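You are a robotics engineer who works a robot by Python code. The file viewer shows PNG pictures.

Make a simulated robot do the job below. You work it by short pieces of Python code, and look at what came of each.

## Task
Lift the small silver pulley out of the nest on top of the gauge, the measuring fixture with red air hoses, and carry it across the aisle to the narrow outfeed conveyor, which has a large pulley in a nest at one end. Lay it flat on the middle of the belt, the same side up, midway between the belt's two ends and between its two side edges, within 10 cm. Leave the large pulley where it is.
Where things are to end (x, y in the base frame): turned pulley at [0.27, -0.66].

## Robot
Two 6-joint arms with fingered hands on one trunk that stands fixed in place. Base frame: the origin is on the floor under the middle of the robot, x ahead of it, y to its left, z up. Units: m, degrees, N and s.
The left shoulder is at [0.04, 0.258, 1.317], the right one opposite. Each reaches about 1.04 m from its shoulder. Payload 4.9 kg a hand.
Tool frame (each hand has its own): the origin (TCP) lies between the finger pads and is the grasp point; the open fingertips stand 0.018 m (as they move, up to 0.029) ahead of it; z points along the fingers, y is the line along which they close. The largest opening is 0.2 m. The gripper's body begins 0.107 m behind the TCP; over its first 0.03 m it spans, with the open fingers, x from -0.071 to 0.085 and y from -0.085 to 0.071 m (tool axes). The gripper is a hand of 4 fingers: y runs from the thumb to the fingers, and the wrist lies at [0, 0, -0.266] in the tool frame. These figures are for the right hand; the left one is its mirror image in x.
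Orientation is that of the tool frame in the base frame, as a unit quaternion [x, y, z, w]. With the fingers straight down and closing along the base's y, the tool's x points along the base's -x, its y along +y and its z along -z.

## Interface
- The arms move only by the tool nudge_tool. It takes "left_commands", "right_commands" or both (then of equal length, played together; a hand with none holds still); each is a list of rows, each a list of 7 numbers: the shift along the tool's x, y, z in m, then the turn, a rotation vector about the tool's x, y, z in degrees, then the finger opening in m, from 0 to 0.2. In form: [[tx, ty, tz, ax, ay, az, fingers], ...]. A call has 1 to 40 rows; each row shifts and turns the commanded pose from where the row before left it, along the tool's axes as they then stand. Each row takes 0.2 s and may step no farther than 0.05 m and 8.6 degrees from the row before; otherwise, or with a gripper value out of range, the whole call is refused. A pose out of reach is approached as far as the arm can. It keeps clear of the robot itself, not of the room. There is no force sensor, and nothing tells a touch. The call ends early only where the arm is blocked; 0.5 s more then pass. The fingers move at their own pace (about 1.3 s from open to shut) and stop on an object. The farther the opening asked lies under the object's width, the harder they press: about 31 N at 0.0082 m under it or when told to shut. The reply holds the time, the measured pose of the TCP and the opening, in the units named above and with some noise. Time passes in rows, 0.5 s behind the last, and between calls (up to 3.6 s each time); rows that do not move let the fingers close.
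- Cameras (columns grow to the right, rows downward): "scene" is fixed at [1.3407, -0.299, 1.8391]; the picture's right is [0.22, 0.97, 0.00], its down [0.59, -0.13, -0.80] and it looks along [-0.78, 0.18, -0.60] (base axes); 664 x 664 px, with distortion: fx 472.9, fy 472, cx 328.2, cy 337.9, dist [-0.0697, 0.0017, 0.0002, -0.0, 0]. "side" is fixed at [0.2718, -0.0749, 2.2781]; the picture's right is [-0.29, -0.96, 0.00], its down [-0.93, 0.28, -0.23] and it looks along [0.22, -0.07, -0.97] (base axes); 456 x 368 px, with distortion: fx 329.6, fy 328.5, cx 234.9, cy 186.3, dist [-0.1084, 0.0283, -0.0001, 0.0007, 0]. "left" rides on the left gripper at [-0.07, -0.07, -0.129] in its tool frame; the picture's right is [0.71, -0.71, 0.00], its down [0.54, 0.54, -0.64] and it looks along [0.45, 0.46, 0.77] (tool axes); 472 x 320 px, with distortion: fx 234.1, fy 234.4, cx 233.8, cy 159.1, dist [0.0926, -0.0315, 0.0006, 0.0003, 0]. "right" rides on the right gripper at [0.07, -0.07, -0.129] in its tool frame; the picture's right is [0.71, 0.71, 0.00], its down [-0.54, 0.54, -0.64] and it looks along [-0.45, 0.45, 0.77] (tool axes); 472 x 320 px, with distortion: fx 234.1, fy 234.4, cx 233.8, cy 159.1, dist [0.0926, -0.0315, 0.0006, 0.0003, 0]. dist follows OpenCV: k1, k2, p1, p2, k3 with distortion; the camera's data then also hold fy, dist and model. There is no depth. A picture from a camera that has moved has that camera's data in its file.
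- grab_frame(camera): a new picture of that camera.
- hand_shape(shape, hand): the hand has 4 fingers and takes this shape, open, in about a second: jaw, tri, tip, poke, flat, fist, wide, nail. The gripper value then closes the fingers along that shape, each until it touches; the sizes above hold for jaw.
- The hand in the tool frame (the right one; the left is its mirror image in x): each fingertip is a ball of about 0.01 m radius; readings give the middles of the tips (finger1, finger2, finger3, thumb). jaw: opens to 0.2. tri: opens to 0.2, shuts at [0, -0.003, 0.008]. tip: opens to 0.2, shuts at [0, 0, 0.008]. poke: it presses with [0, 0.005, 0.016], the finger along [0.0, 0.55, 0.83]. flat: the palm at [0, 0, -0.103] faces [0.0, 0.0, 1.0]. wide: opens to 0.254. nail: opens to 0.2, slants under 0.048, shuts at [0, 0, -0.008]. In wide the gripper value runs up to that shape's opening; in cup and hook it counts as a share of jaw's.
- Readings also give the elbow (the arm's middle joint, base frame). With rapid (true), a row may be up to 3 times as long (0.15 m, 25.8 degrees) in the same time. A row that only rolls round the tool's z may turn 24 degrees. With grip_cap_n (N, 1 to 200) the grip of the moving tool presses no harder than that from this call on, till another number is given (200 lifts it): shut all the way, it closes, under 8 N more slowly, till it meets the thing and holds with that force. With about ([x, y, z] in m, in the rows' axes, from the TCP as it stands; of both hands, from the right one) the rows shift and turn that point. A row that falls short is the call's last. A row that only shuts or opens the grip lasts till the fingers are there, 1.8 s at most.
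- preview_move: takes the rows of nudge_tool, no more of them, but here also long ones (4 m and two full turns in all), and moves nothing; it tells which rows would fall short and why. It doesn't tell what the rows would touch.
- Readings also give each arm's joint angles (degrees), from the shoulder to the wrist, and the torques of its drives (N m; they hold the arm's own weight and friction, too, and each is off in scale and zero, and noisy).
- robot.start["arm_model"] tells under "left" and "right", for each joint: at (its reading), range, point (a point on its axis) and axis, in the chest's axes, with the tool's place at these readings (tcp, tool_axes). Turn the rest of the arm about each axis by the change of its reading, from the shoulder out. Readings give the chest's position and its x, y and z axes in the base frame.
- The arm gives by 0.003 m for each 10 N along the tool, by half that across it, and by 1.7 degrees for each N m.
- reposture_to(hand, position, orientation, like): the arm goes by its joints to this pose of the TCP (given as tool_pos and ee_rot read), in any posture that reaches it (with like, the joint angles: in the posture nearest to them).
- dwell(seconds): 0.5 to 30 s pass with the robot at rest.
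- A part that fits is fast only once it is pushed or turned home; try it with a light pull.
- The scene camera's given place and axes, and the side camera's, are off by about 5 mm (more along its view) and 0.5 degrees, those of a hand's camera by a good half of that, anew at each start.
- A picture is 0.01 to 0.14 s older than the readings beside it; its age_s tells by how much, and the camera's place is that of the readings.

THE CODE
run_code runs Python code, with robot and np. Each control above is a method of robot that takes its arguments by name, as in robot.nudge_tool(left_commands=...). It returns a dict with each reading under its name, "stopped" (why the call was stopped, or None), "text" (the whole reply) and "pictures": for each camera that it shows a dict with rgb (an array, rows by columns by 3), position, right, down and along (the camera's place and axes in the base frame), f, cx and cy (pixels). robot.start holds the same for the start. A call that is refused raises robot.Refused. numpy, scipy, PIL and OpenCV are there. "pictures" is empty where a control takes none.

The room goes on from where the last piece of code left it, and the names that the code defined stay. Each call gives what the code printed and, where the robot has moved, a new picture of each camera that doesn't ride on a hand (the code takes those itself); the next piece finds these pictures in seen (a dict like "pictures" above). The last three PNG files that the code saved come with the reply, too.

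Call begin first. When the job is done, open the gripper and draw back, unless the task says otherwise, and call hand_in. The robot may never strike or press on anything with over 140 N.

Request:
begin()

```text
The code runs in /workdir/runs/start0.
time_s: 0.0
left_tool_pos: [0.3287, 0.3637, 1.3496]
left_ee_rot: [0.0, 1.0, 0.0, 0.0]
left_width: 0.2001
left_shape: jaw
left_fingertips: [[-0.1104, 0.0005, 0.0082], [0.0, 0.1101, 0.0084], [0.1098, 0.0001, 0.0074], [0.0001, -0.1105, 0.0077]]
left_joint angles: [24.2, 145.7, 0.0, 122.5, -63.9, 104.7, -105.3]
left_joint torques: [7.82, 7.4, 0.04, -9.39, -0.06, -0.15, -0.21]
left_elbow: [-0.0565, 0.4703, 1.6095]
right_tool_pos: [0.4058, -0.4618, 1.3512]
right_ee_rot: [0.2, 0.98, 0.0, 0.001]
right_width: 0.1999
right_shape: jaw
right_fingertips: [[0.1093, -0.0001, 0.0086], [-0.0004, 0.1095, 0.0071], [-0.1095, 0.0001, 0.0087], [0.0006, -0.1105, 0.0073]]
right_joint angles: [13.1, 135.7, 0.0, 106.5, -78.9, 111.0, 88.5]
right_joint torques: [9.64, 14.85, 0.21, -9.3, -0.07, -0.1, 0.12]
right_elbow: [0.0112, -0.518, 1.5858]
chest position: [0.0002, 0.0007, 1.3177]
chest axes: [[1.0, 0.0, 0.0], [0.0, 1.0, 0.0], [0.0, 0.0, 1.0]]
at 0 s; pictures: scene, side
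```

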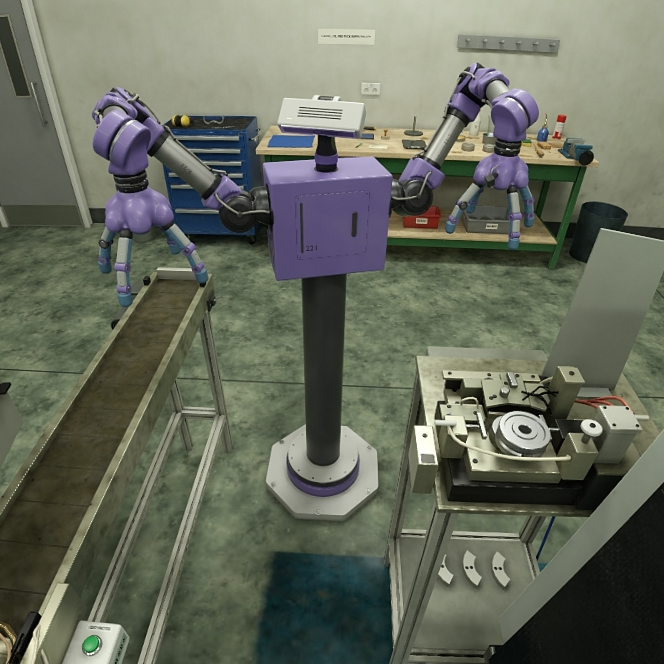

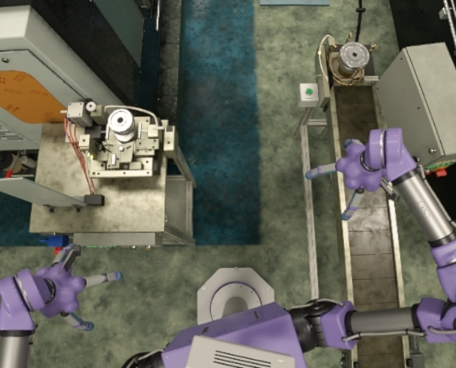

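```python
import cv2, json
from PIL import Image
print(robot.start.keys())
print(json.dumps(robot.start['arm_model'],default=lambda o:np.array(o).tolist()))
P=robot.start['pictures']
for k,v in P.items():
    print(k,{a:(b if a!='rgb' else b.shape) for a,b in v.items()})
def crop(rgb,box,s,name):
    im=Image.fromarray(rgb).crop(box); im=im.resize((im.width*s,im.height*s),Image.LANCZOS); im.save(name)
crop(P['scene']['rgb'],(400,320,664,560),4,'a.png')
crop(P['side']['rgb'],(30,60,210,260),5,'b.png')
r=robot.grab_frame(camera='left'); print(r['text'])
r2=robot.grab_frame(camera='right')
print({a:(b if a!='rgb' else b.shape) for a,b in r['pictures']['left'].items()})
Image.fromarray(np.vstack([r['pictures']['left']['rgb'],r2['pictures']['right']['rgb']])).resize((944,1280),Image.LANCZOS).save('c.png')
```

```text
dict_keys(['stopped', 'text', 'time_s', 'left_tool_pos', 'left_ee_rot', 'left_width', 'left_shape', 'left_fingertips', 'left_joint angles', 'left_joint torques', 'left_elbow', 'right_tool_pos', 'right_ee_rot', 'right_width', 'right_shape', 'right_fingertips', 'right_joint angles', 'right_joint torques', 'right_elbow', 'chest position', 'chest axes', 'pictures', 'arm_model'])
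{"left": {"at": [24.22, 145.69, 0.0, 122.5, -63.92, 104.75, -105.31], "range": [[-66.0, 170.0], [-23.0, 147.0], [0.0, 0.0], [2.0, 144.0], [-164.0, 164.0], [-164.0, 164.0], [-172.0, 172.0]], "point": [[0.04, 0.1816, 0.0], [0.04, 0.2581, 0.0], [0.0021, 0.3212, 0.0843], [-0.0565, 0.4684, 0.2946], [0.0713, 0.4454, 0.3151], [0.3286, 0.3635, 0.2992], [0.3286, 0.3634, 0.2442]], "axis": [[0.0, -1.0, 0.0], [0.912, 0.0, 0.4102], [0.0, 0.0, 0.0], [0.2312, 0.826, -0.5141], [-0.9512, 0.3029, 0.0588], [-0.2289, 0.8357, 0.4993], [-0.0001, 0.0011, 1.0]], "slides": [false, false, false, false, false, false, false], "tcp": [0.3286, 0.3632, 0.0335], "tool_axes": [[-1.0, -0.0002, -0.0001], [-0.0002, 1.0, -0.0011], [0.0001, -0.0011, -1.0]]}, "right": {"at": [13.07, 135.71, 0.0, 106.5, -78.92, 111.01, 88.53], "range": [[-66.0, 170.0], [-23.0, 147.0], [0.0, 0.0], [2.0, 144.0], [-164.0, 164.0], [-164.0, 164.0], [-172.0, 172.0]], "point": [[0.04, -0.1817, 0.0], [0.04, -0.2581, 0.0], [0.0219, -0.3363, 0.0781], [0.0115, -0.5187, 0.2676], [0.1403, -0.5154, 0.294], [0.4054, -0.4617, 0.299], [0.4054, -0.4617, 0.244]], "axis": [[0.0, -1.0, 0.0], [-0.9741, 0.0, -0.2261], [0.0, 0.0, 0.0], [-0.1579, 0.7158, 0.6803], [0.98, 0.1984, 0.0187], [0.3606, 0.7874, -0.5], [0.0001, 0.0002, -1.0]], "slides": [false, false, false, false, false, false, false], "tcp": [0.4054, -0.4617, 0.0333], "tool_axes": [[-0.9196, 0.3929, 0.0], [0.3929, 0.9196, 0.0002], [0.0001, 0.0002, -1.0]]}}
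scene {'position': array([ 1.3407, -0.299 ,  1.8391]), 'right': array([0.2225, 0.9749, 0.    ]), 'down': array([ 0.5858, -0.1337, -0.7993]), 'along': array([-0.7793,  0.1778, -0.6009]), 'f': 472.9, 'cx': 328.2, 'cy': 337.9, 'fy': 472.0, 'dist': array([-0.0697,  0.0017,  0.0002, -0.    ,  0.    ]), 'model': 'radial', 'age_s': 0.027, 'rgb': (664, 664, 3)}
right {'position': array([ 0.3151, -0.4993,  1.4783]), 'right': array([-0.3705,  0.9288,  0.    ]), 'down': array([0.7117, 0.2838, 0.6426]), 'along': array([ 0.5969,  0.2381, -0.7661]), 'f': 234.1, 'cx': 233.8, 'cy': 159.1, 'fy': 234.4, 'dist': array([ 0.0926, -0.0315,  0.0006,  0.0003,  0.    ]), 'model': 'radial', 'age_s': 0.029, 'rgb': (320, 472, 3)}
left {'position': array([0.3987, 0.2948, 1.479 ]), 'right': array([-7.071e-01, -7.072e-01,  5.000e-04]), 'down': array([-0.5421,  0.5424,  0.6419]), 'along': array([-0.4542,  0.4536, -0.7668]), 'f': 234.1, 'cx': 233.8, 'cy': 159.1, 'fy': 234.4, 'dist': array([ 0.0926, -0.0315,  0.0006,  0.0003,  0.    ]), 'model': 'radial', 'age_s': 0.044, 'rgb': (320, 472, 3)}
side {'position': array([ 0.2718, -0.0749,  2.2781]), 'right': array([-0.2889, -0.9573,  0.    ]), 'down': array([-0.9307,  0.2809, -0.2343]), 'along': array([ 0.2243, -0.0677, -0.9722]), 'f': 329.6, 'cx': 234.9, 'cy': 186.3, 'fy': 328.5, 'dist': array([-1.084e-01,  2.830e-02, -1.000e-04,  7.000e-04,  0.000e+00]), 'model': 'radial', 'age_s': 0.055, 'rgb': (368, 456, 3)}
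taken
{'position': array([0.3987, 0.2948, 1.479 ]), 'right': array([-7.071e-01, -7.072e-01,  5.000e-04]), 'down': array([-0.5421,  0.5424,  0.6419]), 'along': array([-0.4542,  0.4536, -0.7668]), 'f': 234.1, 'cx': 233.8, 'cy': 159.1, 'fy': 234.4, 'dist': array([ 0.0926, -0.0315,  0.0006,  0.0003,  0.    ]), 'model': 'radial', 'age_s': 0.044, 'rgb': (320, 472, 3)}
at 0 s; pictures: a.png, b.png, c.png
```

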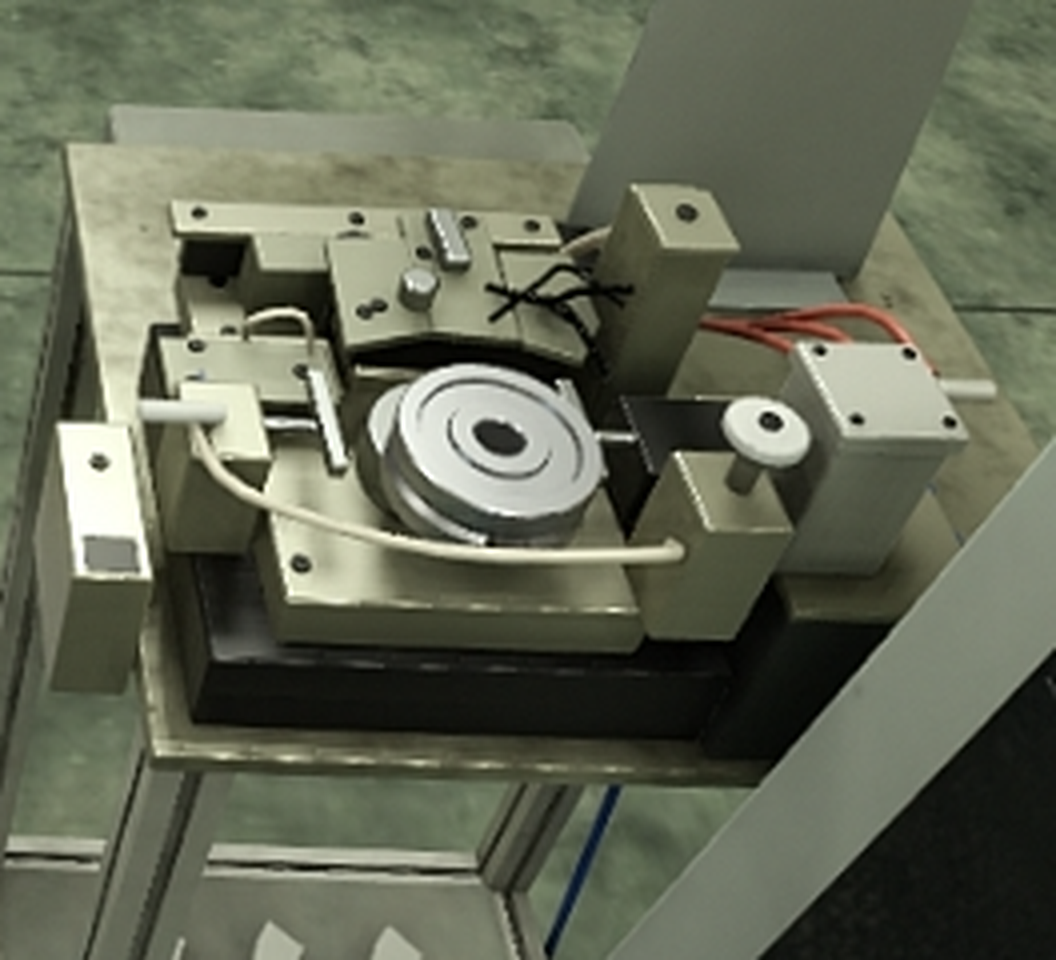

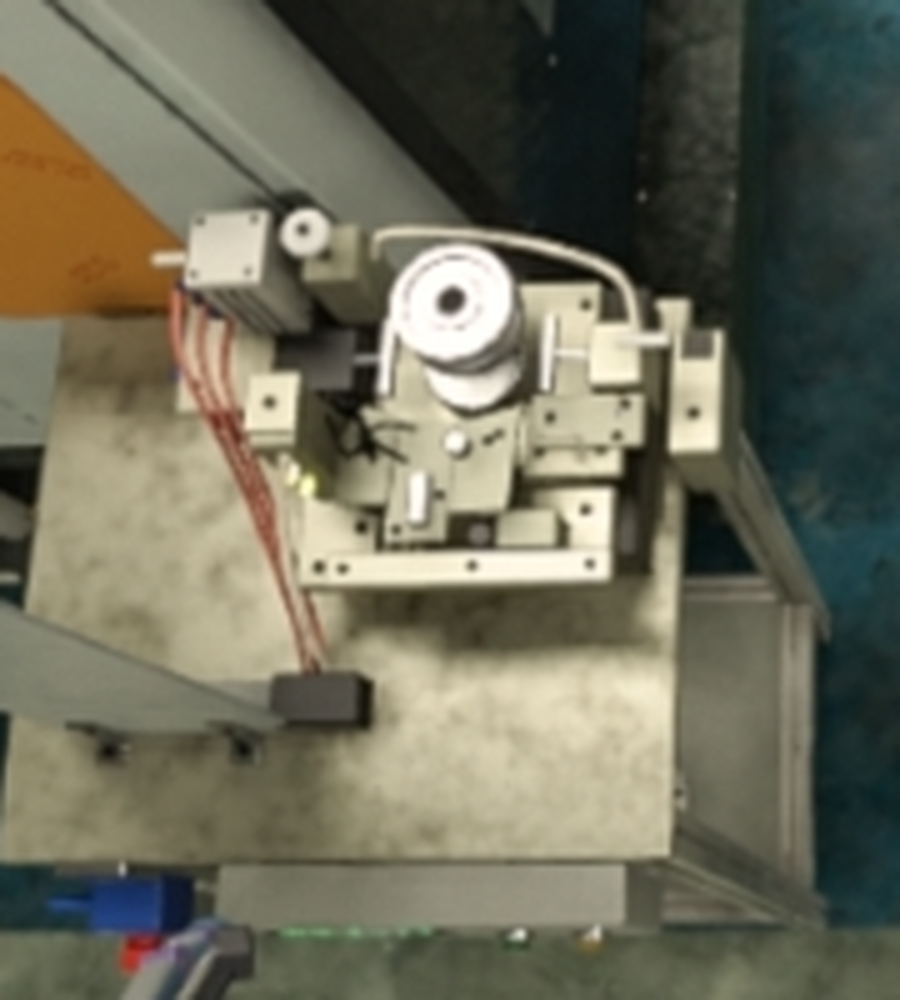

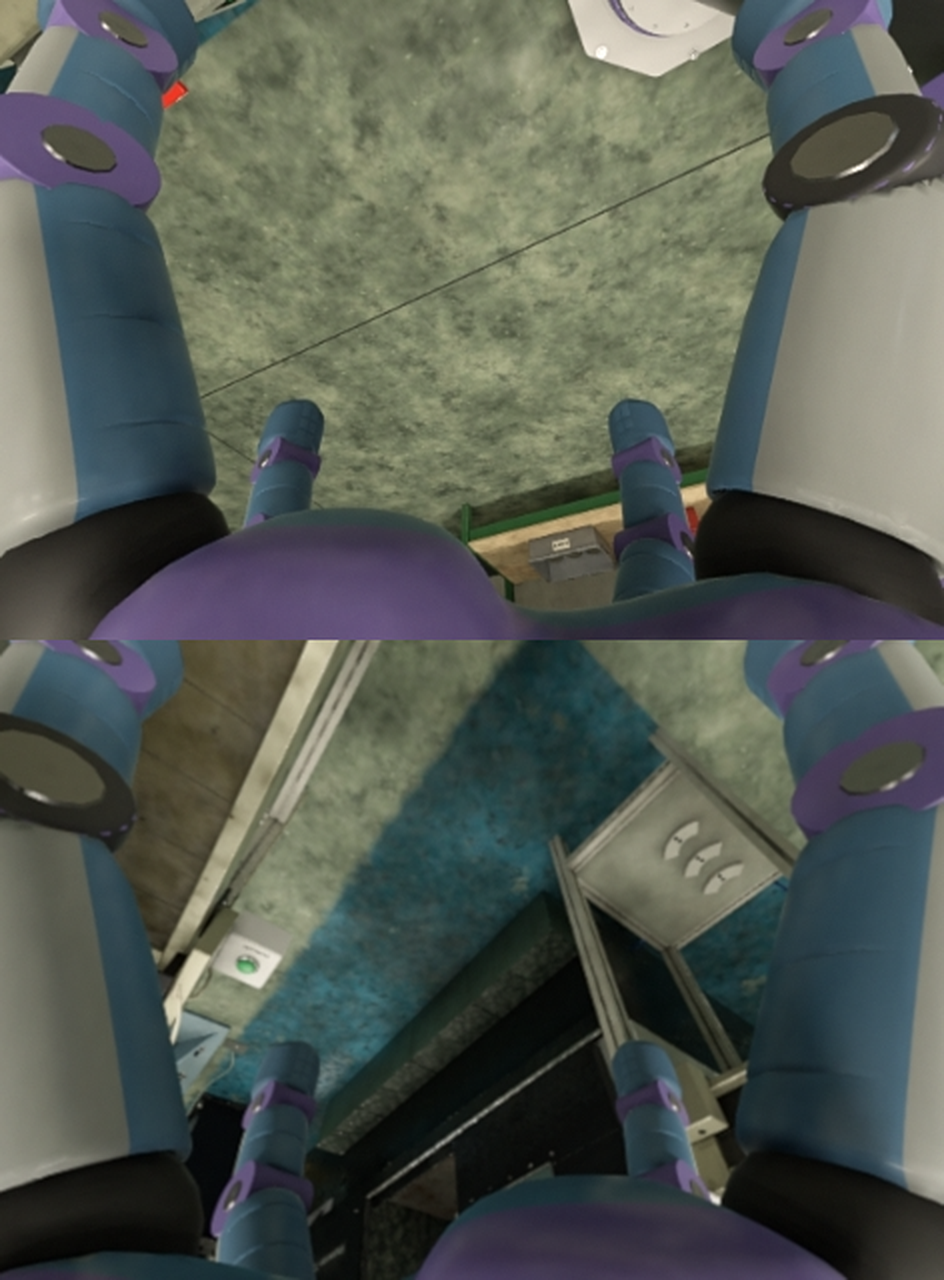

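```python
from scipy.spatial.transform import Rotation as R
def Kof(c): return np.array([[c['f'],0,c['cx']],[0,c.get('fy',c['f']),c['cy']],[0,0,1.]])
def Rof(c): return np.array([c['right'],c['down'],c['along']],float)
def ray(c,u,v):
    p=cv2.undistortPointsIter(np.array([[[u,v]]],float),Kof(c),np.array(c['dist'],float),None,None,(3,100,1e-9))[0,0]
    d=Rof(c).T@np.array([p[0],p[1],1.]); return np.array(c['position'],float),d/np.linalg.norm(d)
def proj(c,X):
    X=np.atleast_2d(np.array(X,float)); Y=(X-c['position'])@Rof(c).T
    return cv2.projectPoints(Y,np.zeros(3),np.zeros(3),Kof(c),np.array(c['dist'],float))[0][:,0]
def tri(*obs):
    A=np.zeros((3,3));b=np.zeros(3);rs=[]
    for c,u,v in obs:
        o,d=ray(c,u,v);M=np.eye(3)-np.outer(d,d);A+=M;b+=M@o;rs.append((o,M))
    X=np.linalg.solve(A,b); return X,[round(float(np.linalg.norm(M@(X-o))),4) for o,M in rs]
def onz(c,u,v,z):
    o,d=ray(c,u,v); return o+d*(z-o[2])/d[2]
np.set_printoptions(precision=4,suppress=True)
S0,D0=P['scene'],P['side']
def sa(x,y): return (S0,400+(x+.5)/4-.5,320+(y+.5)/4-.5)
def sb(x,y): return (D0,30+(x+.5)/5-.5,60+(y+.5)/5-.5)
for n,a,b in [('hole',(500,437),(452,299)),('post1',(686,212),(269,402)),('knob',(770,421),(302,229)),('side post',(99,461),(693,412)),('plate screw',(301,564),(586,303)),('small knob',(418,283),(456,441)),('cyl s1',(857,419),(254,218)),('cyl s2',(909,353),(195,272)),('table corner',(66,145),(672,856)),('bar screw',(199,212),(590,564)),('pin',(140,408),(668,340))]:
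    print(n,*tri(sa(*a),sb(*b)))
X,_=tri(sa(500,437),sb(452,299))
for p in [(398,420),(602,452),(485,365),(515,515)]: print(onz(*sa(*p),X[2]), np.linalg.norm(onz(*sa(*p),X[2])-X))
for p in [(390,300),(514,300),(452,243),(452,360)]: print(onz(*sb(*p),X[2]), np.linalg.norm(onz(*sb(*p),X[2])-X))
crop(S0['rgb'],(0,240,260,664),3,'a.png')
crop(D0['rgb'],(280,0,456,368),4,'b.png')
crop(S0['rgb'],(470,390,580,480),10,'c.png')
```

```text
hole [0.8693 0.169  1.2137] [0.0029, 0.0029]
post1 [0.804  0.2926 1.2663] [0.0027, 0.0027]
knob [0.9263 0.2491 1.2633] [0.0032, 0.0032]
side post [0.7716 0.0303 1.127 ] [0.0042, 0.0042]
plate screw [0.87   0.0853 1.1512] [0.0036, 0.0036]
small knob [0.765  0.1887 1.2078] [0.0033, 0.0033]
cyl s1 [0.9402 0.2782 1.2715] [0.003, 0.003]
cyl s2 [0.9131 0.3261 1.2715] [0.0022, 0.0022]
table corner [0.4641 0.1378 1.0654] [0.0024, 0.0024]
bar screw [0.6608 0.1237 1.1779] [0.0027, 0.0027]
pin [0.8006 0.0287 1.1957] [0.0034, 0.0034]
[0.8492 0.1261 1.2137] 0.04739416388754411
[0.8881 0.2056 1.2137] 0.04110907554676334
[0.8277 0.1829 1.2137] 0.043874648242009415
[0.9106 0.1482 1.2137] 0.046197335725157
[0.8841 0.2153 1.2137] 0.048600122937353565
[0.8564 0.1288 1.2137] 0.042241135495091654
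[0.9145 0.1631 1.2137] 0.04553465701431969
[0.8246 0.181  1.2137] 0.04634245534074613
at 0 s; pictures: a.png, b.png, c.png
```

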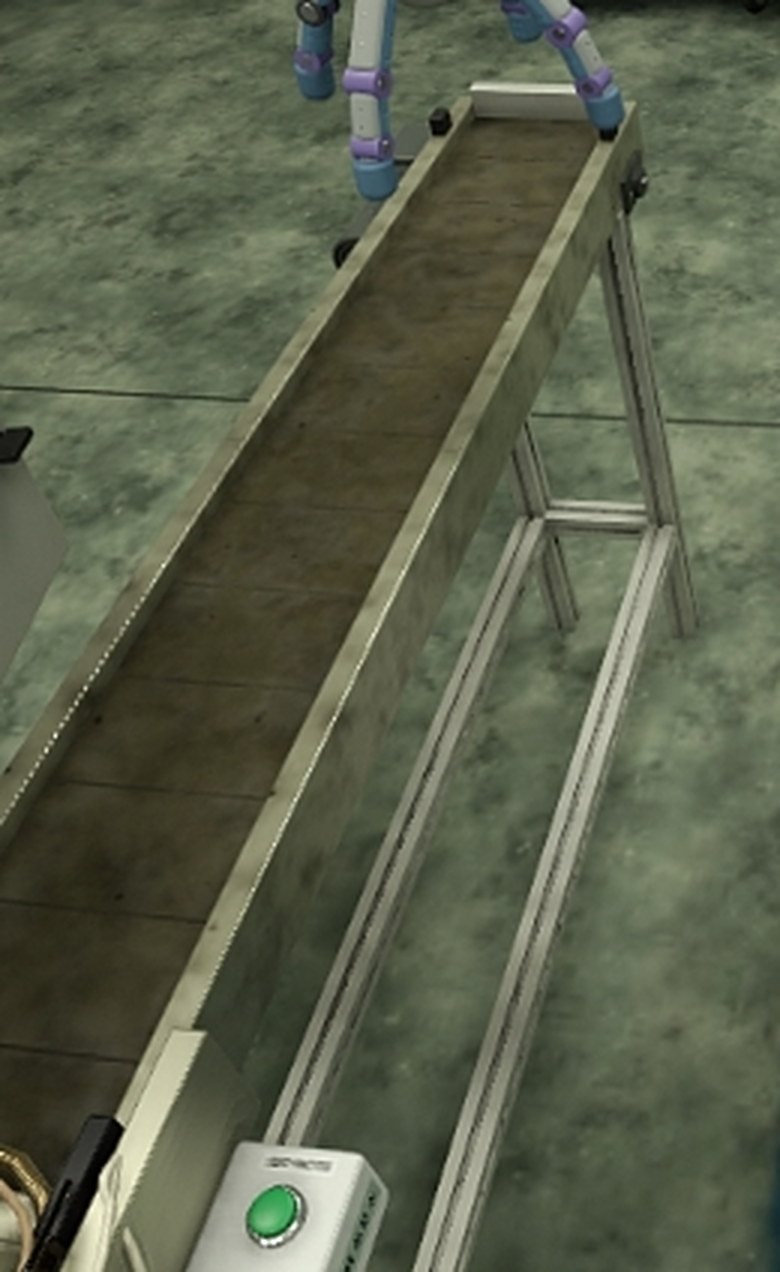

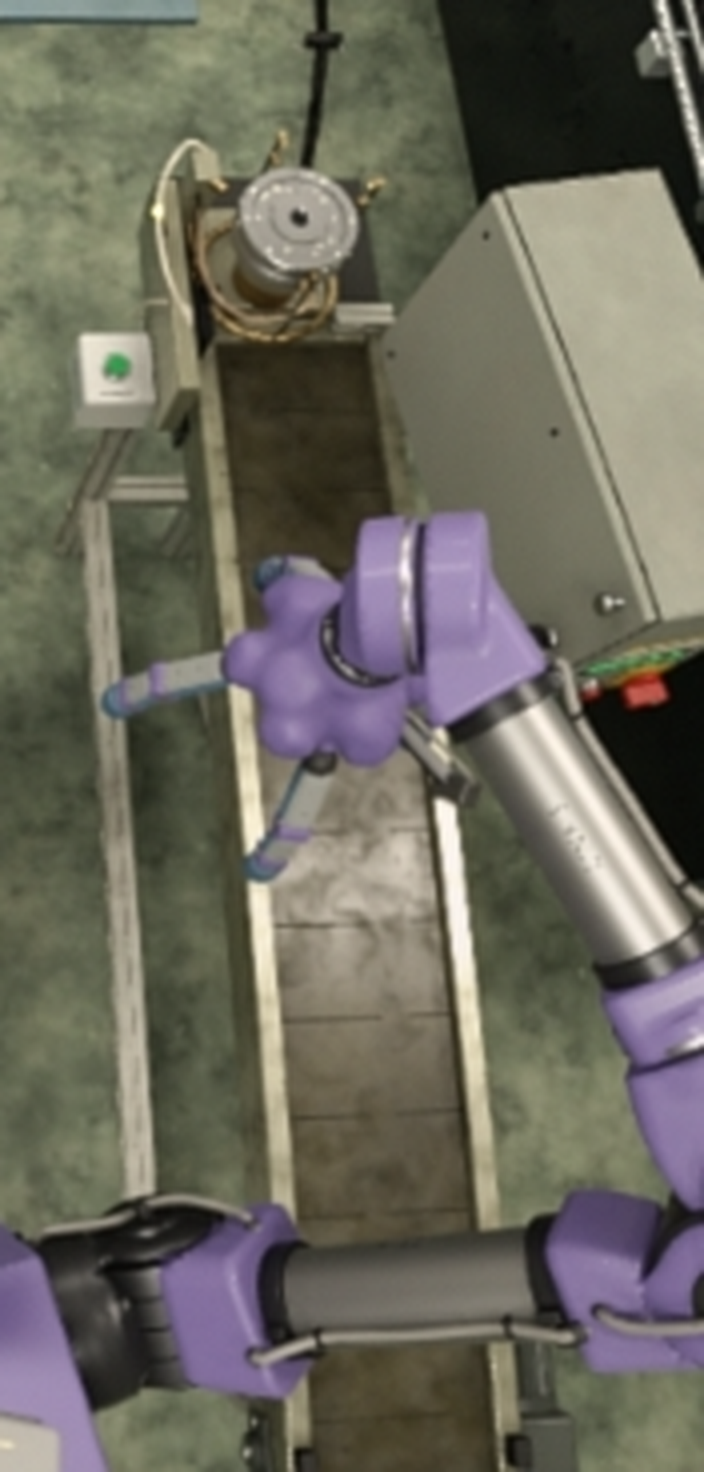

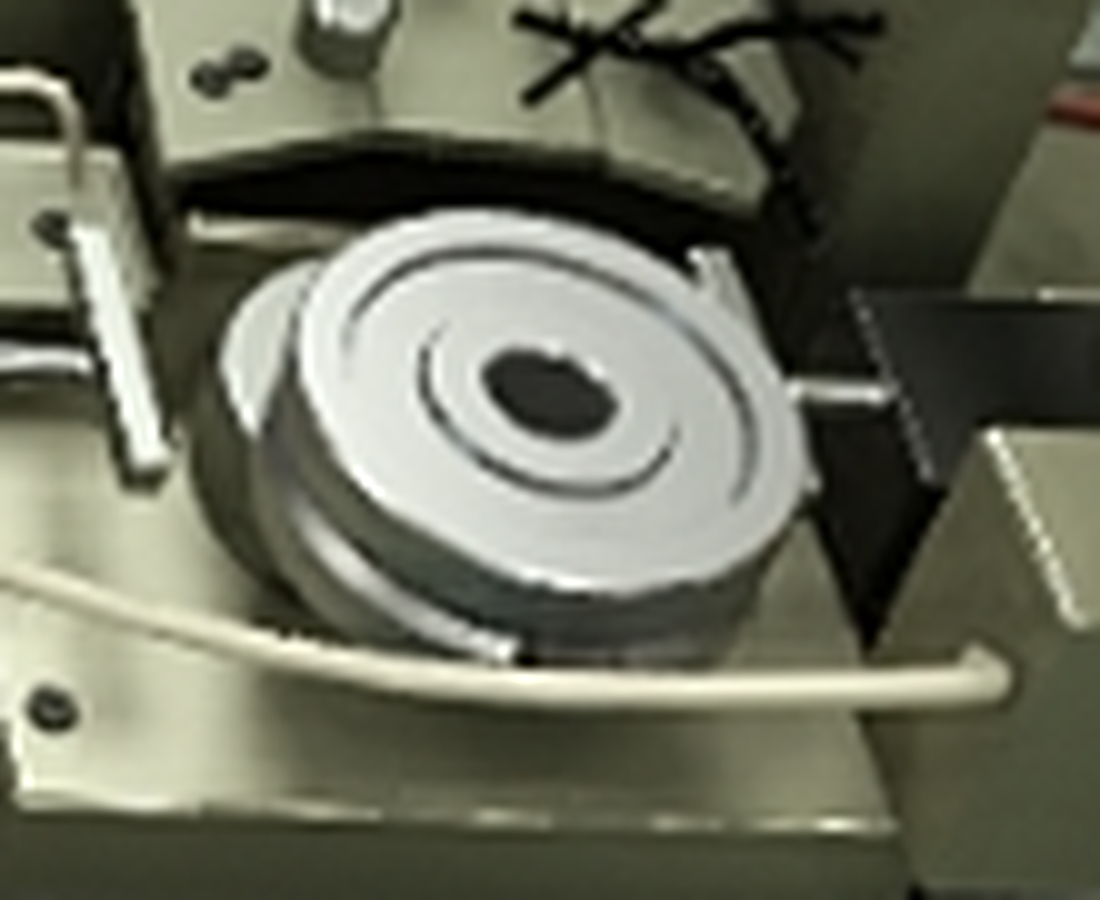

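```python
def grid(rgb,box,s,name,step=20):
    im=np.array(Image.fromarray(rgb).crop(box).resize(((box[2]-box[0])*s,(box[3]-box[1])*s),Image.LANCZOS))
    im=np.ascontiguousarray(im)
    for x in range((box[0]//step+1)*step,box[2],step):
        X=int((x-box[0]+.5)*s); cv2.line(im,(X,0),(X,8),(255,255,0),1); cv2.putText(im,str(x),(X-12,20),0,0.4,(255,255,0),1)
    for y in range((box[1]//step+1)*step,box[3],step):
        Y=int((y-box[1]+.5)*s); cv2.line(im,(0,Y),(8,Y),(255,255,0),1); cv2.putText(im,str(y),(10,Y+4),0,0.4,(255,255,0),1)
    Image.fromarray(im).save(name)
grid(D0['rgb'],(0,0,240,368),4,'a.png')
grid(S0['rgb'],(380,200,664,664),3,'b.png')
def ca(x,y): return (S0,(x+.5)/3-.5,240+(y+.5)/3-.5)
def cb(x,y): return (D0,280+(x+.5)/4-.5,(y+.5)/4-.5)
print('button',tri(ca(273,1212),cb(116,366)))
print('blk',tri(ca(440,116),cb(517,1445)))
for z in [0.8,0.85,0.9,0.95]:
    print(z,proj(S0,[0.27,-0.66,z]),proj(D0,[0.27,-0.66,z]))
    print(' scene',onz(*ca(205,920),z),onz(*ca(0,900),z),onz(*ca(590,122),z),onz(*ca(470,120),z))
    print(' side',onz(*cb(220,345),z),onz(*cb(368,345),z),onz(*cb(300,1215),z),onz(*cb(472,1210),z))
```

```text
button (array([ 0.9335, -0.644 ,  0.8974]), [0.0072, 0.0072])
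blk (array([-0.272 , -0.607 ,  0.9804]), [0.009, 0.009])
0.8 [[131.0003 421.8305]] [[358.0988 226.5025]]
 scene [ 0.6554 -0.772   0.8   ] [ 0.6067 -0.9432  0.8   ] [-0.5477 -0.4632  0.8   ] [-0.5958 -0.6382  0.8   ]
 side [ 0.971  -0.8154  0.8   ] [ 0.9194 -1.0029  0.8   ] [-0.0418 -0.5248  0.8   ] [-0.0984 -0.7115  0.8   ]
0.85 [[126.6531 410.0579]] [[362.1813 225.1843]]
 scene [ 0.6884 -0.7493  0.85  ] [ 0.6421 -0.9122  0.85  ] [-0.4568 -0.4553  0.85  ] [-0.5026 -0.6218  0.85  ]
 side [ 0.9473 -0.7904  0.85  ] [ 0.8975 -0.9715  0.85  ] [-0.0312 -0.5095  0.85  ] [-0.0859 -0.69    0.85  ]
0.9 [[122.1323 397.7482]] [[366.5388 223.7744]]
 scene [ 0.7213 -0.7265  0.9   ] [ 0.6774 -0.8812  0.9   ] [-0.366  -0.4474  0.9   ] [-0.4094 -0.6055  0.9   ]
 side [ 0.9237 -0.7653  0.9   ] [ 0.8756 -0.9401  0.9   ] [-0.0206 -0.4943  0.9   ] [-0.0734 -0.6685  0.9   ]
0.95 [[117.4291 384.8682]] [[371.1996 222.2631]]
 scene [ 0.7543 -0.7038  0.95  ] [ 0.7127 -0.8502  0.95  ] [-0.2751 -0.4395  0.95  ] [-0.3163 -0.5892  0.95  ]
 side [ 0.9    -0.7403  0.95  ] [ 0.8537 -0.9087  0.95  ] [-0.01   -0.4791  0.95  ] [-0.0609 -0.6469  0.95  ]
at 0 s; pictures: a.png, b.png
```

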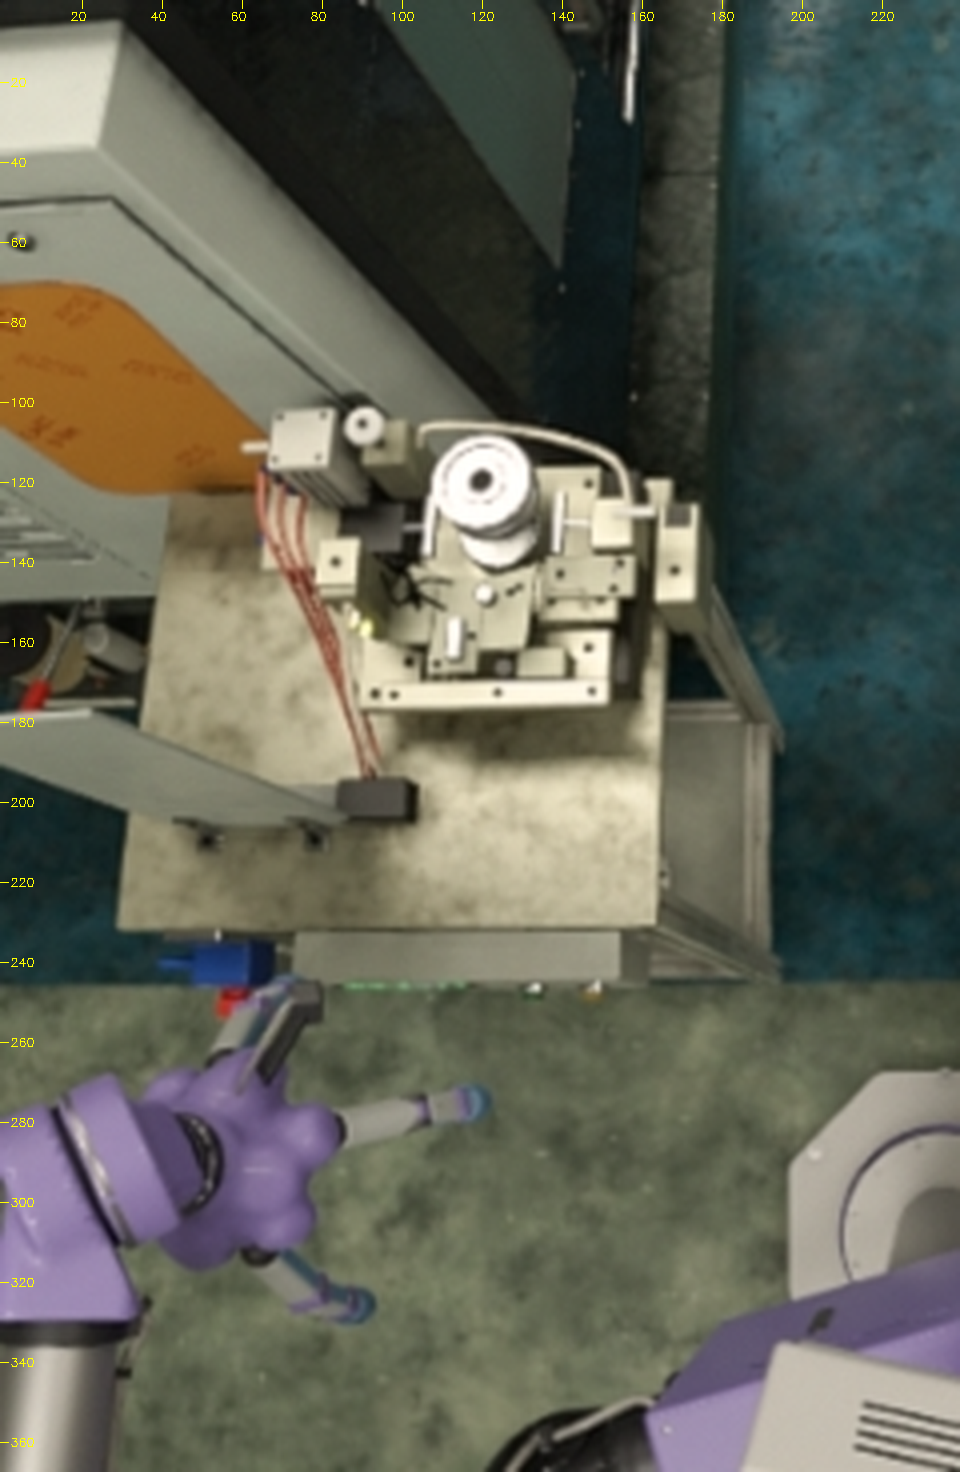

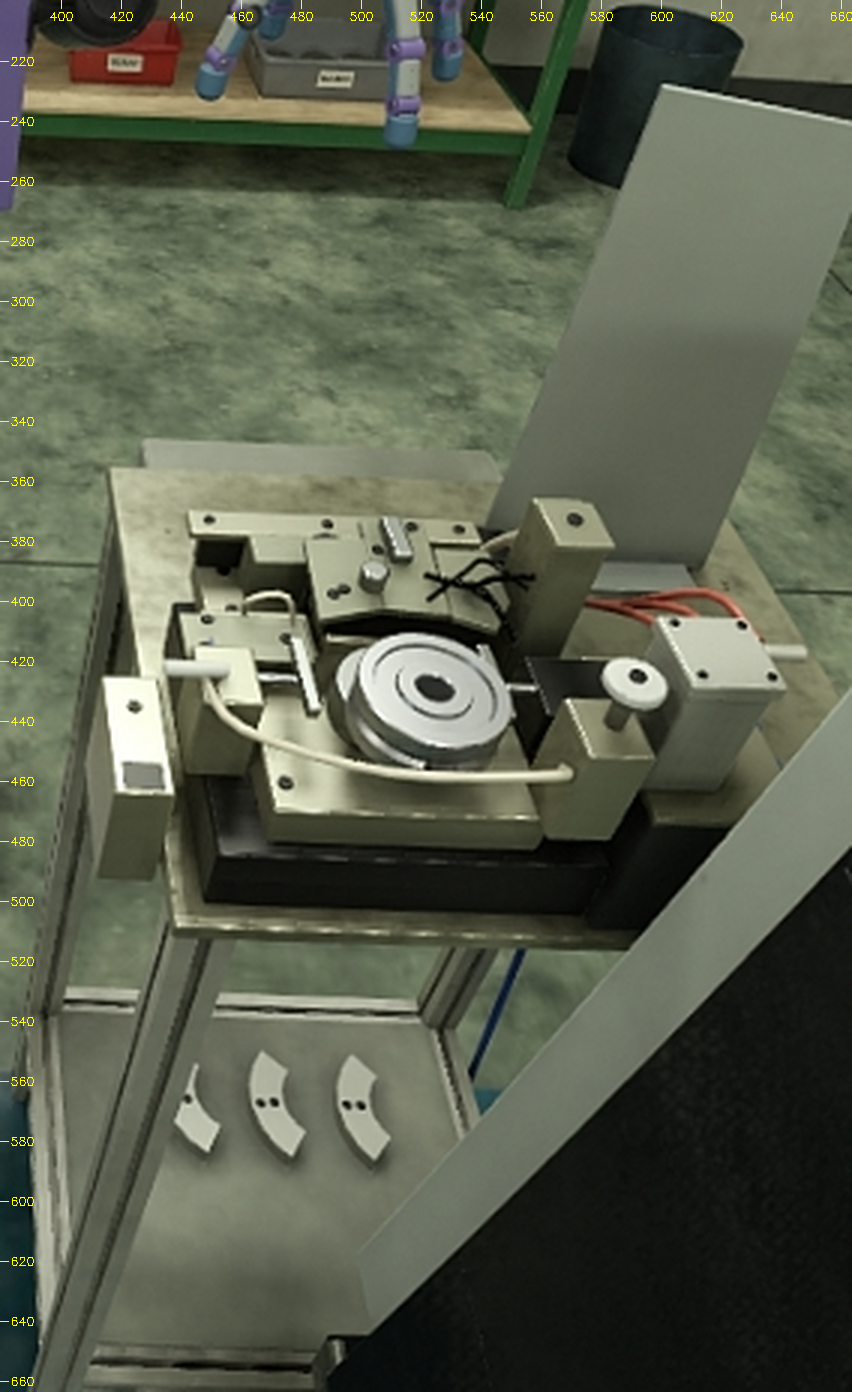

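```python
print('guard top',tri((S0,601,228),(D0,22,177)))
print('guard base',onz(D0,86,204,1.065),onz(D0,34,204,1.065))
print('machine corner',onz(D0,24,36,1.8),onz(D0,24,36,1.6), onz(S0,499,617,0.5), onz(S0,499,617,0.2))
last=robot.start
def pose(h,r=None):
    r=r or last
    return np.array(r[h+'_tool_pos'],float),R.from_quat(r[h+'_ee_rot'])
def rows_to(p0,R0,p1,R1,w0,w1=None,ds=0.03,da=6.,n=None):
    w1=w0 if w1 is None else w1
    p1=np.array(p1,float); rv=(R0.inv()*R1).as_rotvec()
    if n is None: n=int(max(1,np.ceil(np.linalg.norm(p1-p0)/ds),np.ceil(np.degrees(np.linalg.norm(rv))/da)))
    rows=[]
    for i in range(n):
        Ri=R0*R.from_rotvec(rv*i/n)
        rows.append([*map(float,Ri.inv().apply((p1-p0)/n)),*map(float,np.degrees(rv)/n),float(w0+(w1-w0)*(i+1)/n)])
    return rows
DOWN=R.from_quat([0,1,0,0])
def ori(az,tilt,roll):
    # fingers lean by tilt toward azimuth az; roll about the tool's z
    return R.from_euler('z',az,degrees=True)*R.from_euler('y',-tilt,degrees=True)*DOWN*R.from_euler('z',roll,degrees=True)
print(ori(0,20,0).as_matrix())
for h,az,tl in [('left',-6,[10,14,16,18,20,25]),('right',27,[30,35,38,40,45])]:
    for t in tl:
        p0,R0=pose(h)
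        rows=rows_to(p0,R0,[0.869,0.169,1.2],ori(az,t,0),0.2,n=1)
        r=robot.preview_move(**{h+'_commands':rows}); print(h,t,r['text'])
```

```text
guard top (array([0.6431, 0.3996, 1.4766]), [0.0001, 0.0001])
guard base [0.6493 0.406  1.065 ] [0.7096 0.6101 1.065 ]
machine corner [0.7602 0.1757 1.8   ] [0.9646 0.2805 1.6   ] [0.9269 0.2668 0.5   ] [0.8342 0.3935 0.2   ]
[[-0.9397  0.      0.342 ]
 [ 0.      1.      0.    ]
 [-0.342   0.     -0.9397]]
left 10 left hand would fall short: row 1 (row 1: joint 2 at its end (1 is at the shoulder); short by 0.582 m and 12.0 degrees; no clear posture reaches the last pose from here; it does with the tool turned by [19.0, -23.0, 4.0] degrees about the base axes)
left fingertips at the last pose, as now bent (base frame): [[0.978, 0.157, 1.212], [0.882, 0.278, 1.193], [0.763, 0.18, 1.174], [0.859, 0.059, 1.193]]
left 14 left hand would fall short: row 1 (row 1: joint 2 at its end (1 is at the shoulder); short by 0.582 m and 15.0 degrees; no clear posture reaches the last pose from here; it does with the tool turned by [-2.0, -15.0, 0.0] degrees about the base axes)
left fingertips at the last pose, as now bent (base frame): [[0.977, 0.157, 1.22], [0.882, 0.278, 1.193], [0.765, 0.179, 1.167], [0.859, 0.059, 1.193]]
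left 16 left hand would fall short: row 1 (row 1: joint 2 at its end (1 is at the shoulder); short by 0.582 m and 17.0 degrees; another posture of the arm reaches the last pose)
left fingertips at the last pose, as now bent (base frame): [[0.976, 0.157, 1.224], [0.883, 0.278, 1.193], [0.766, 0.179, 1.163], [0.86, 0.059, 1.193]]
left 18 left hand would fall short: row 1 (row 1: joint 2 at its end (1 is at the shoulder); short by 0.582 m and 18.0 degrees; another posture of the arm reaches the last pose)
left fingertips at the last pose, as now bent (base frame): [[0.975, 0.157, 1.227], [0.883, 0.278, 1.193], [0.767, 0.179, 1.159], [0.86, 0.059, 1.193]]
left 20 left hand would fall short: row 1 (row 1: joint 2 at its end (1 is at the shoulder); short by 0.582 m and 20.0 degrees; another posture of the arm reaches the last pose)
left fingertips at the last pose, as now bent (base frame): [[0.974, 0.157, 1.231], [0.883, 0.278, 1.193], [0.769, 0.179, 1.156], [0.86, 0.059, 1.194]]
left 25 left hand would fall short: row 1 (row 1: joint 2 at its end (1 is at the shoulder); short by 0.582 m and 25.0 degrees; another posture of the arm reaches the last pose)
left fingertips at the last pose, as now bent (base frame): [[0.971, 0.158, 1.24], [0.884, 0.278, 1.194], [0.773, 0.178, 1.147], [0.861, 0.059, 1.194]]
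right 30 right hand would fall short: row 1 (row 1: joint 2 at its end (1 is at the shoulder); short by 0.734 m and 54.0 degrees; no clear posture reaches the last pose from here)
right fingertips at the last pose, as now bent (base frame): [[0.788, 0.128, 1.137], [0.823, 0.268, 1.192], [0.957, 0.213, 1.246], [0.922, 0.072, 1.191]]
right 35 right hand would fall short: row 1 (row 1: joint 2 at its end (1 is at the shoulder); short by 0.733 m and 56.0 degrees; no clear posture reaches the last pose from here)
right fingertips at the last pose, as now bent (base frame): [[0.793, 0.13, 1.129], [0.824, 0.268, 1.192], [0.953, 0.211, 1.254], [0.923, 0.073, 1.192]]
right 38 right hand would fall short: row 1 (row 1: joint 2 at its end (1 is at the shoulder); short by 0.732 m and 57.0 degrees; no clear posture reaches the last pose from here)
right fingertips at the last pose, as now bent (base frame): [[0.797, 0.132, 1.125], [0.824, 0.268, 1.192], [0.95, 0.21, 1.259], [0.923, 0.073, 1.192]]
right 40 right hand would fall short: row 1 (row 1: joint 2 at its end (1 is at the shoulder); short by 0.731 m and 58.0 degrees; no clear posture reaches the last pose from here)
right fingertips at the last pose, as now bent (base frame): [[0.799, 0.133, 1.122], [0.824, 0.268, 1.192], [0.948, 0.209, 1.262], [0.923, 0.073, 1.192]]
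right 45 right hand would fall short: row 1 (row 1: joint 2 at its end (1 is at the shoulder); short by 0.729 m and 61.0 degrees; no clear posture reaches the last pose from here)
right fingertips at the last pose, as now bent (base frame): [[0.805, 0.136, 1.116], [0.825, 0.268, 1.193], [0.943, 0.206, 1.27], [0.924, 0.073, 1.193]]
at 0 s; pictures: scene, side
```

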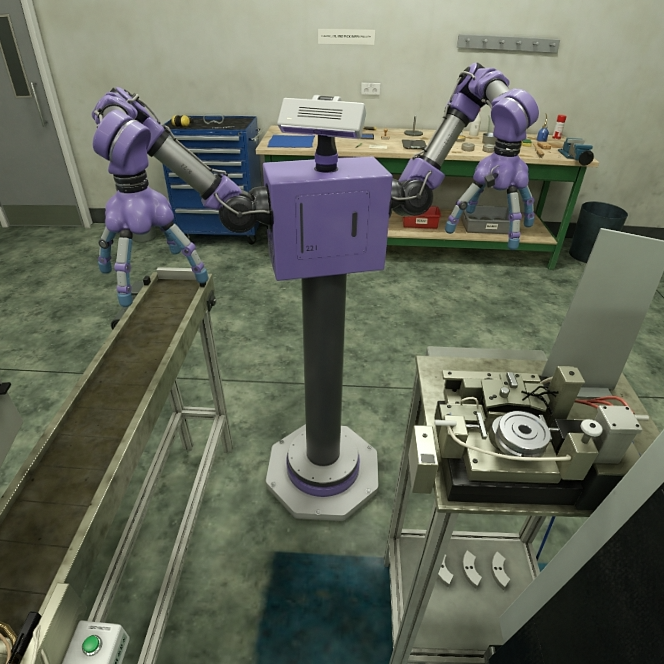

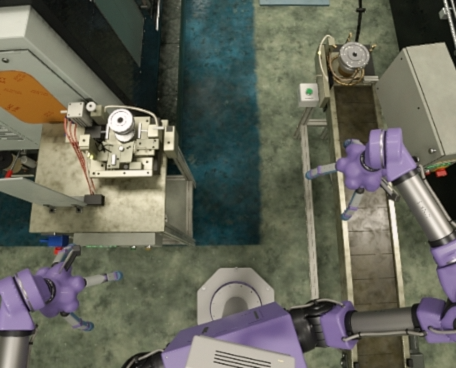

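```python
from scipy.optimize import least_squares
AM=robot.start['arm_model']; CH=np.array([0,0,1.317])
def fk(h,q,full=False):
    m=AM[h]; T=np.eye(4); pts=[]
    for i in range(7):
        p=np.array(m['point'][i]); pts.append(T[:3,:3]@p+T[:3,3]+CH)
        if i==2: continue
        a=np.array(m['axis'][i]); a=a/np.linalg.norm(a)
        Ri=cv2.Rodrigues(a*np.radians(q[i]-m['at'][i]))[0]
        Ti=np.eye(4);Ti[:3,:3]=Ri;Ti[:3,3]=p-Ri@p; T=T@Ti
    pos=T[:3,:3]@np.array(m['tcp'])+T[:3,3]+CH
    Rm=T[:3,:3]@np.array(m['tool_axes']).T
    return (pos,Rm,pts) if full else (pos,Rm)
idx=[0,1,3,4,5,6]
def ik1(h,p,Rt,q0):
    rg=np.array(AM[h]['range'])[idx]; Rm=Rt.as_matrix()
    def f(x):
        q=np.zeros(7);q[idx]=x; pp,RR=fk(h,q)
        return np.r_[pp-p,0.2*(RR-Rm).ravel()]
    s=least_squares(f,np.clip(np.array(q0,float)[idx],rg[:,0]+.01,rg[:,1]-.01),bounds=(rg[:,0],rg[:,1]),max_nfev=60)
    q=np.zeros(7);q[idx]=s.x
    return q,np.linalg.norm(s.fun)
rng=np.random.default_rng(0)
def ik(h,p,Rt,n=14):
    rg=np.array(AM[h]['range']); out=[]
    for k in range(n):
        q,e=ik1(h,np.array(p),Rt,rng.uniform(rg[:,0],rg[:,1]))
        if e<1e-3 and not any(np.abs(q-o).max()<3 for o in out): out.append(q)
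    return out
for h in ['left','right']:
    q=np.zeros(7); p,Rm,pts=fk(h,q,True); print(h,p,np.array(pts))
# wrist-position-only search
def wik(h,w):
    rg=np.array(AM[h]['range'])[[0,1,3]]; best=[]
    for x0 in [(60,0,30),(0,100,100),(100,60,60),(-30,20,100)]:
        def f(x): return fk(h,[x[0],x[1],0,x[2],0,0,0],True)[2][5]-w
        s=least_squares(f,x0,bounds=(rg[:,0],rg[:,1]),max_nfev=40); best.append((np.linalg.norm(s.fun),s.x))
    return min(best,key=lambda b:b[0])
PU=np.array([0.869,0.169,1.203])
for az in [20,30,40,50,60]:
    print('right az',az,[(t,round(wik('right',PU-0.266*ori(az,t,0).apply([0,0,1]))[0],3)) for t in [35,40,45,50,55,60]])
for az in [-40,-20,0,20]:
    print('left az',az,[(t,round(wik('left',PU-0.266*ori(az,t,0).apply([0,0,1]))[0],3)) for t in [10,14,16,18,20,25]])
```

```text
left [0.0402 0.2582 0.2803] [[0.04   0.1816 1.317 ]
 [0.04   0.2581 1.317 ]
 [0.04   0.2581 1.2051]
 [0.0728 0.2581 0.9438]
 [0.0401 0.2581 0.8165]
 [0.0401 0.2581 0.546 ]
 [0.0401 0.2582 0.491 ]]
right [ 0.0399 -0.258   0.2802] [[ 0.04   -0.1817  1.317 ]
 [ 0.04   -0.2581  1.317 ]
 [ 0.04   -0.2581  1.205 ]
 [ 0.0727 -0.2581  0.9438]
 [ 0.0399 -0.2581  0.8165]
 [ 0.04   -0.2581  0.5459]
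 [ 0.04   -0.2581  0.4909]]
right az 20 [(35, np.float64(0.075)), (40, np.float64(0.076)), (45, np.float64(0.082)), (50, np.float64(0.09)), (55, np.float64(0.099)), (60, np.float64(0.111))]
right az 30 [(35, np.float64(0.049)), (40, np.float64(0.047)), (45, np.float64(0.051)), (50, np.float64(0.063)), (55, np.float64(0.07)), (60, np.float64(0.075))]
right az 40 [(35, np.float64(0.028)), (40, np.float64(0.017)), (45, np.float64(0.025)), (50, np.float64(0.03)), (55, np.float64(0.034)), (60, np.float64(0.036))]
right az 50 [(35, np.float64(0.027)), (40, np.float64(0.009)), (45, np.float64(0.0)), (50, np.float64(0.0)), (55, np.float64(0.0)), (60, np.float64(0.0))]
right az 60 [(35, np.float64(0.041)), (40, np.float64(0.025)), (45, np.float64(0.011)), (50, np.float64(0.0)), (55, np.float64(0.0)), (60, np.float64(0.0))]
left az -40 [(10, np.float64(0.036)), (14, np.float64(0.021)), (16, np.float64(0.013)), (18, np.float64(0.006)), (20, np.float64(0.0)), (25, np.float64(0.0))]
left az -20 [(10, np.float64(0.029)), (14, np.float64(0.011)), (16, np.float64(0.002)), (18, np.float64(0.0)), (20, np.float64(0.0)), (25, np.float64(0.0))]
left az 0 [(10, np.float64(0.028)), (14, np.float64(0.009)), (16, np.float64(0.0)), (18, np.float64(0.0)), (20, np.float64(0.0)), (25, np.float64(0.0))]
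left az 20 [(10, np.float64(0.033)), (14, np.float64(0.016)), (16, np.float64(0.008)), (18, np.float64(0.0)), (20, np.float64(0.0)), (25, np.float64(0.0))]
at 0 s; pictures: none, as the robot has not moved
```

```python
def hold(h,w,n=1,**k):
    global last
    last=robot.nudge_tool(**{h+'_commands':[[0,0,0,0,0,0,w]]*n},**k); return last
ims=[]
for sh in ['jaw','tri','tip']:
    last=robot.hand_shape(shape=sh,hand='right')
    print(sh,last['right_width'],last['right_fingertips'])
    for w in [0.13,0.09]:
        hold('right',w); print(' ',w,last['right_width'],last['right_fingertips'])
    s=robot.grab_frame(camera='scene')['pictures']['scene']['rgb'][150:330,60:240]
    d=robot.grab_frame(camera='side')['pictures']['side']['rgb'][100:240,280:420]
    c=robot.grab_frame(camera='right')['pictures']['right']['rgb']
    ims.append(np.hstack([cv2.resize(s,(400,400),interpolation=cv2.INTER_CUBIC),cv2.resize(d,(400,400),interpolation=cv2.INTER_CUBIC),cv2.resize(c,(590,400))]))
Image.fromarray(np.vstack(ims)).save('a.png')
print(last['text'])
```

```text
jaw 0.1999 [[0.1093, -0.0001, 0.0086], [-0.0004, 0.1095, 0.0071], [-0.1095, 0.0001, 0.0087], [0.0006, -0.1105, 0.0073]]
  0.13 0.1299 [[0.0739, -0.0005, 0.0077], [-0.0001, 0.0736, 0.0072], [-0.0742, 0.0, 0.0072], [0.0001, -0.0756, 0.0081]]
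  0.09 0.0891 [[0.0526, 0.0002, 0.0085], [-0.0005, 0.0527, 0.0071], [-0.0523, 0.0005, 0.0084], [-0.0003, -0.055, 0.0082]]
tri 0.1903 [[0.1092, -0.0008, 0.0092], [0.0, 0.1077, 0.009], [-0.1092, -0.0005, 0.0093], [-0.0006, -0.1077, 0.0094]]
  0.13 0.1295 [[0.0735, -0.0002, 0.0087], [-0.0002, 0.074, 0.0079], [-0.074, 0.0002, 0.0078], [-0.0006, -0.0747, 0.0077]]
  0.09 0.0903 [[0.0538, 0.0009, 0.0082], [0.0001, 0.0535, 0.0084], [-0.0542, -0.0003, 0.0083], [-0.0004, -0.055, 0.0078]]
tip 0.1942 [[0.1382, -0.0001, -0.0069], [0.0002, 0.1081, 0.0087], [-0.1373, 0.0, -0.0073], [0.0001, -0.1078, 0.0084]]
  0.13 0.129 [[0.146, -0.0002, -0.0127], [0.0007, 0.075, 0.0084], [-0.1457, -0.0008, -0.0126], [0.0001, -0.0743, 0.0085]]
  0.09 0.0877 [[0.146, -0.0002, -0.0127], [0.0004, 0.0532, 0.0078], [-0.1457, -0.0008, -0.0126], [-0.0005, -0.0538, 0.0074]]
time_s: 13.1
left_tool_pos: [0.3287, 0.3636, 1.3496]
left_ee_rot: [0.0, 1.0, 0.0, 0.0]
left_width: 0.2001
left_shape: jaw
left_fingertips: [[-0.1104, 0.0005, 0.0082], [0.0, 0.1101, 0.0084], [0.1098, 0.0001, 0.0074], [0.0001, -0.1105, 0.0077]]
left_joint angles: [24.2, 145.7, 0.0, 122.5, -63.9, 104.7, -105.3]
left_joint torques: [7.83, 7.8, 0.33, -9.2, -0.07, -0.08, -0.21]
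left_elbow: [-0.0565, 0.4703, 1.6095]
right_tool_pos: [0.4058, -0.4618, 1.3512]
right_ee_rot: [0.2, 0.98, 0.0, 0.001]
right_width: 0.0877
right_shape: tip
right_fingertips: [[0.146, -0.0002, -0.0127], [0.0004, 0.0532, 0.0078], [-0.1457, -0.0008, -0.0126], [-0.0005, -0.0538, 0.0074]]
right_joint angles: [13.1, 135.7, 0.0, 106.5, -78.9, 111.0, 88.5]
right_joint torques: [9.6, 14.49, 1.22, -8.99, -0.2, -0.14, 0.03]
right_elbow: [0.0112, -0.518, 1.5858]
right joints allow a turn about the tool's z of: [80.0, -260.0]
chest position: [0.0002, 0.0007, 1.3177]
chest axes: [[1.0, 0.0, 0.0], [0.0, 1.0, 0.0], [0.0, 0.0, 1.0]]
at 13 s; pictures: scene, side, a.png
```

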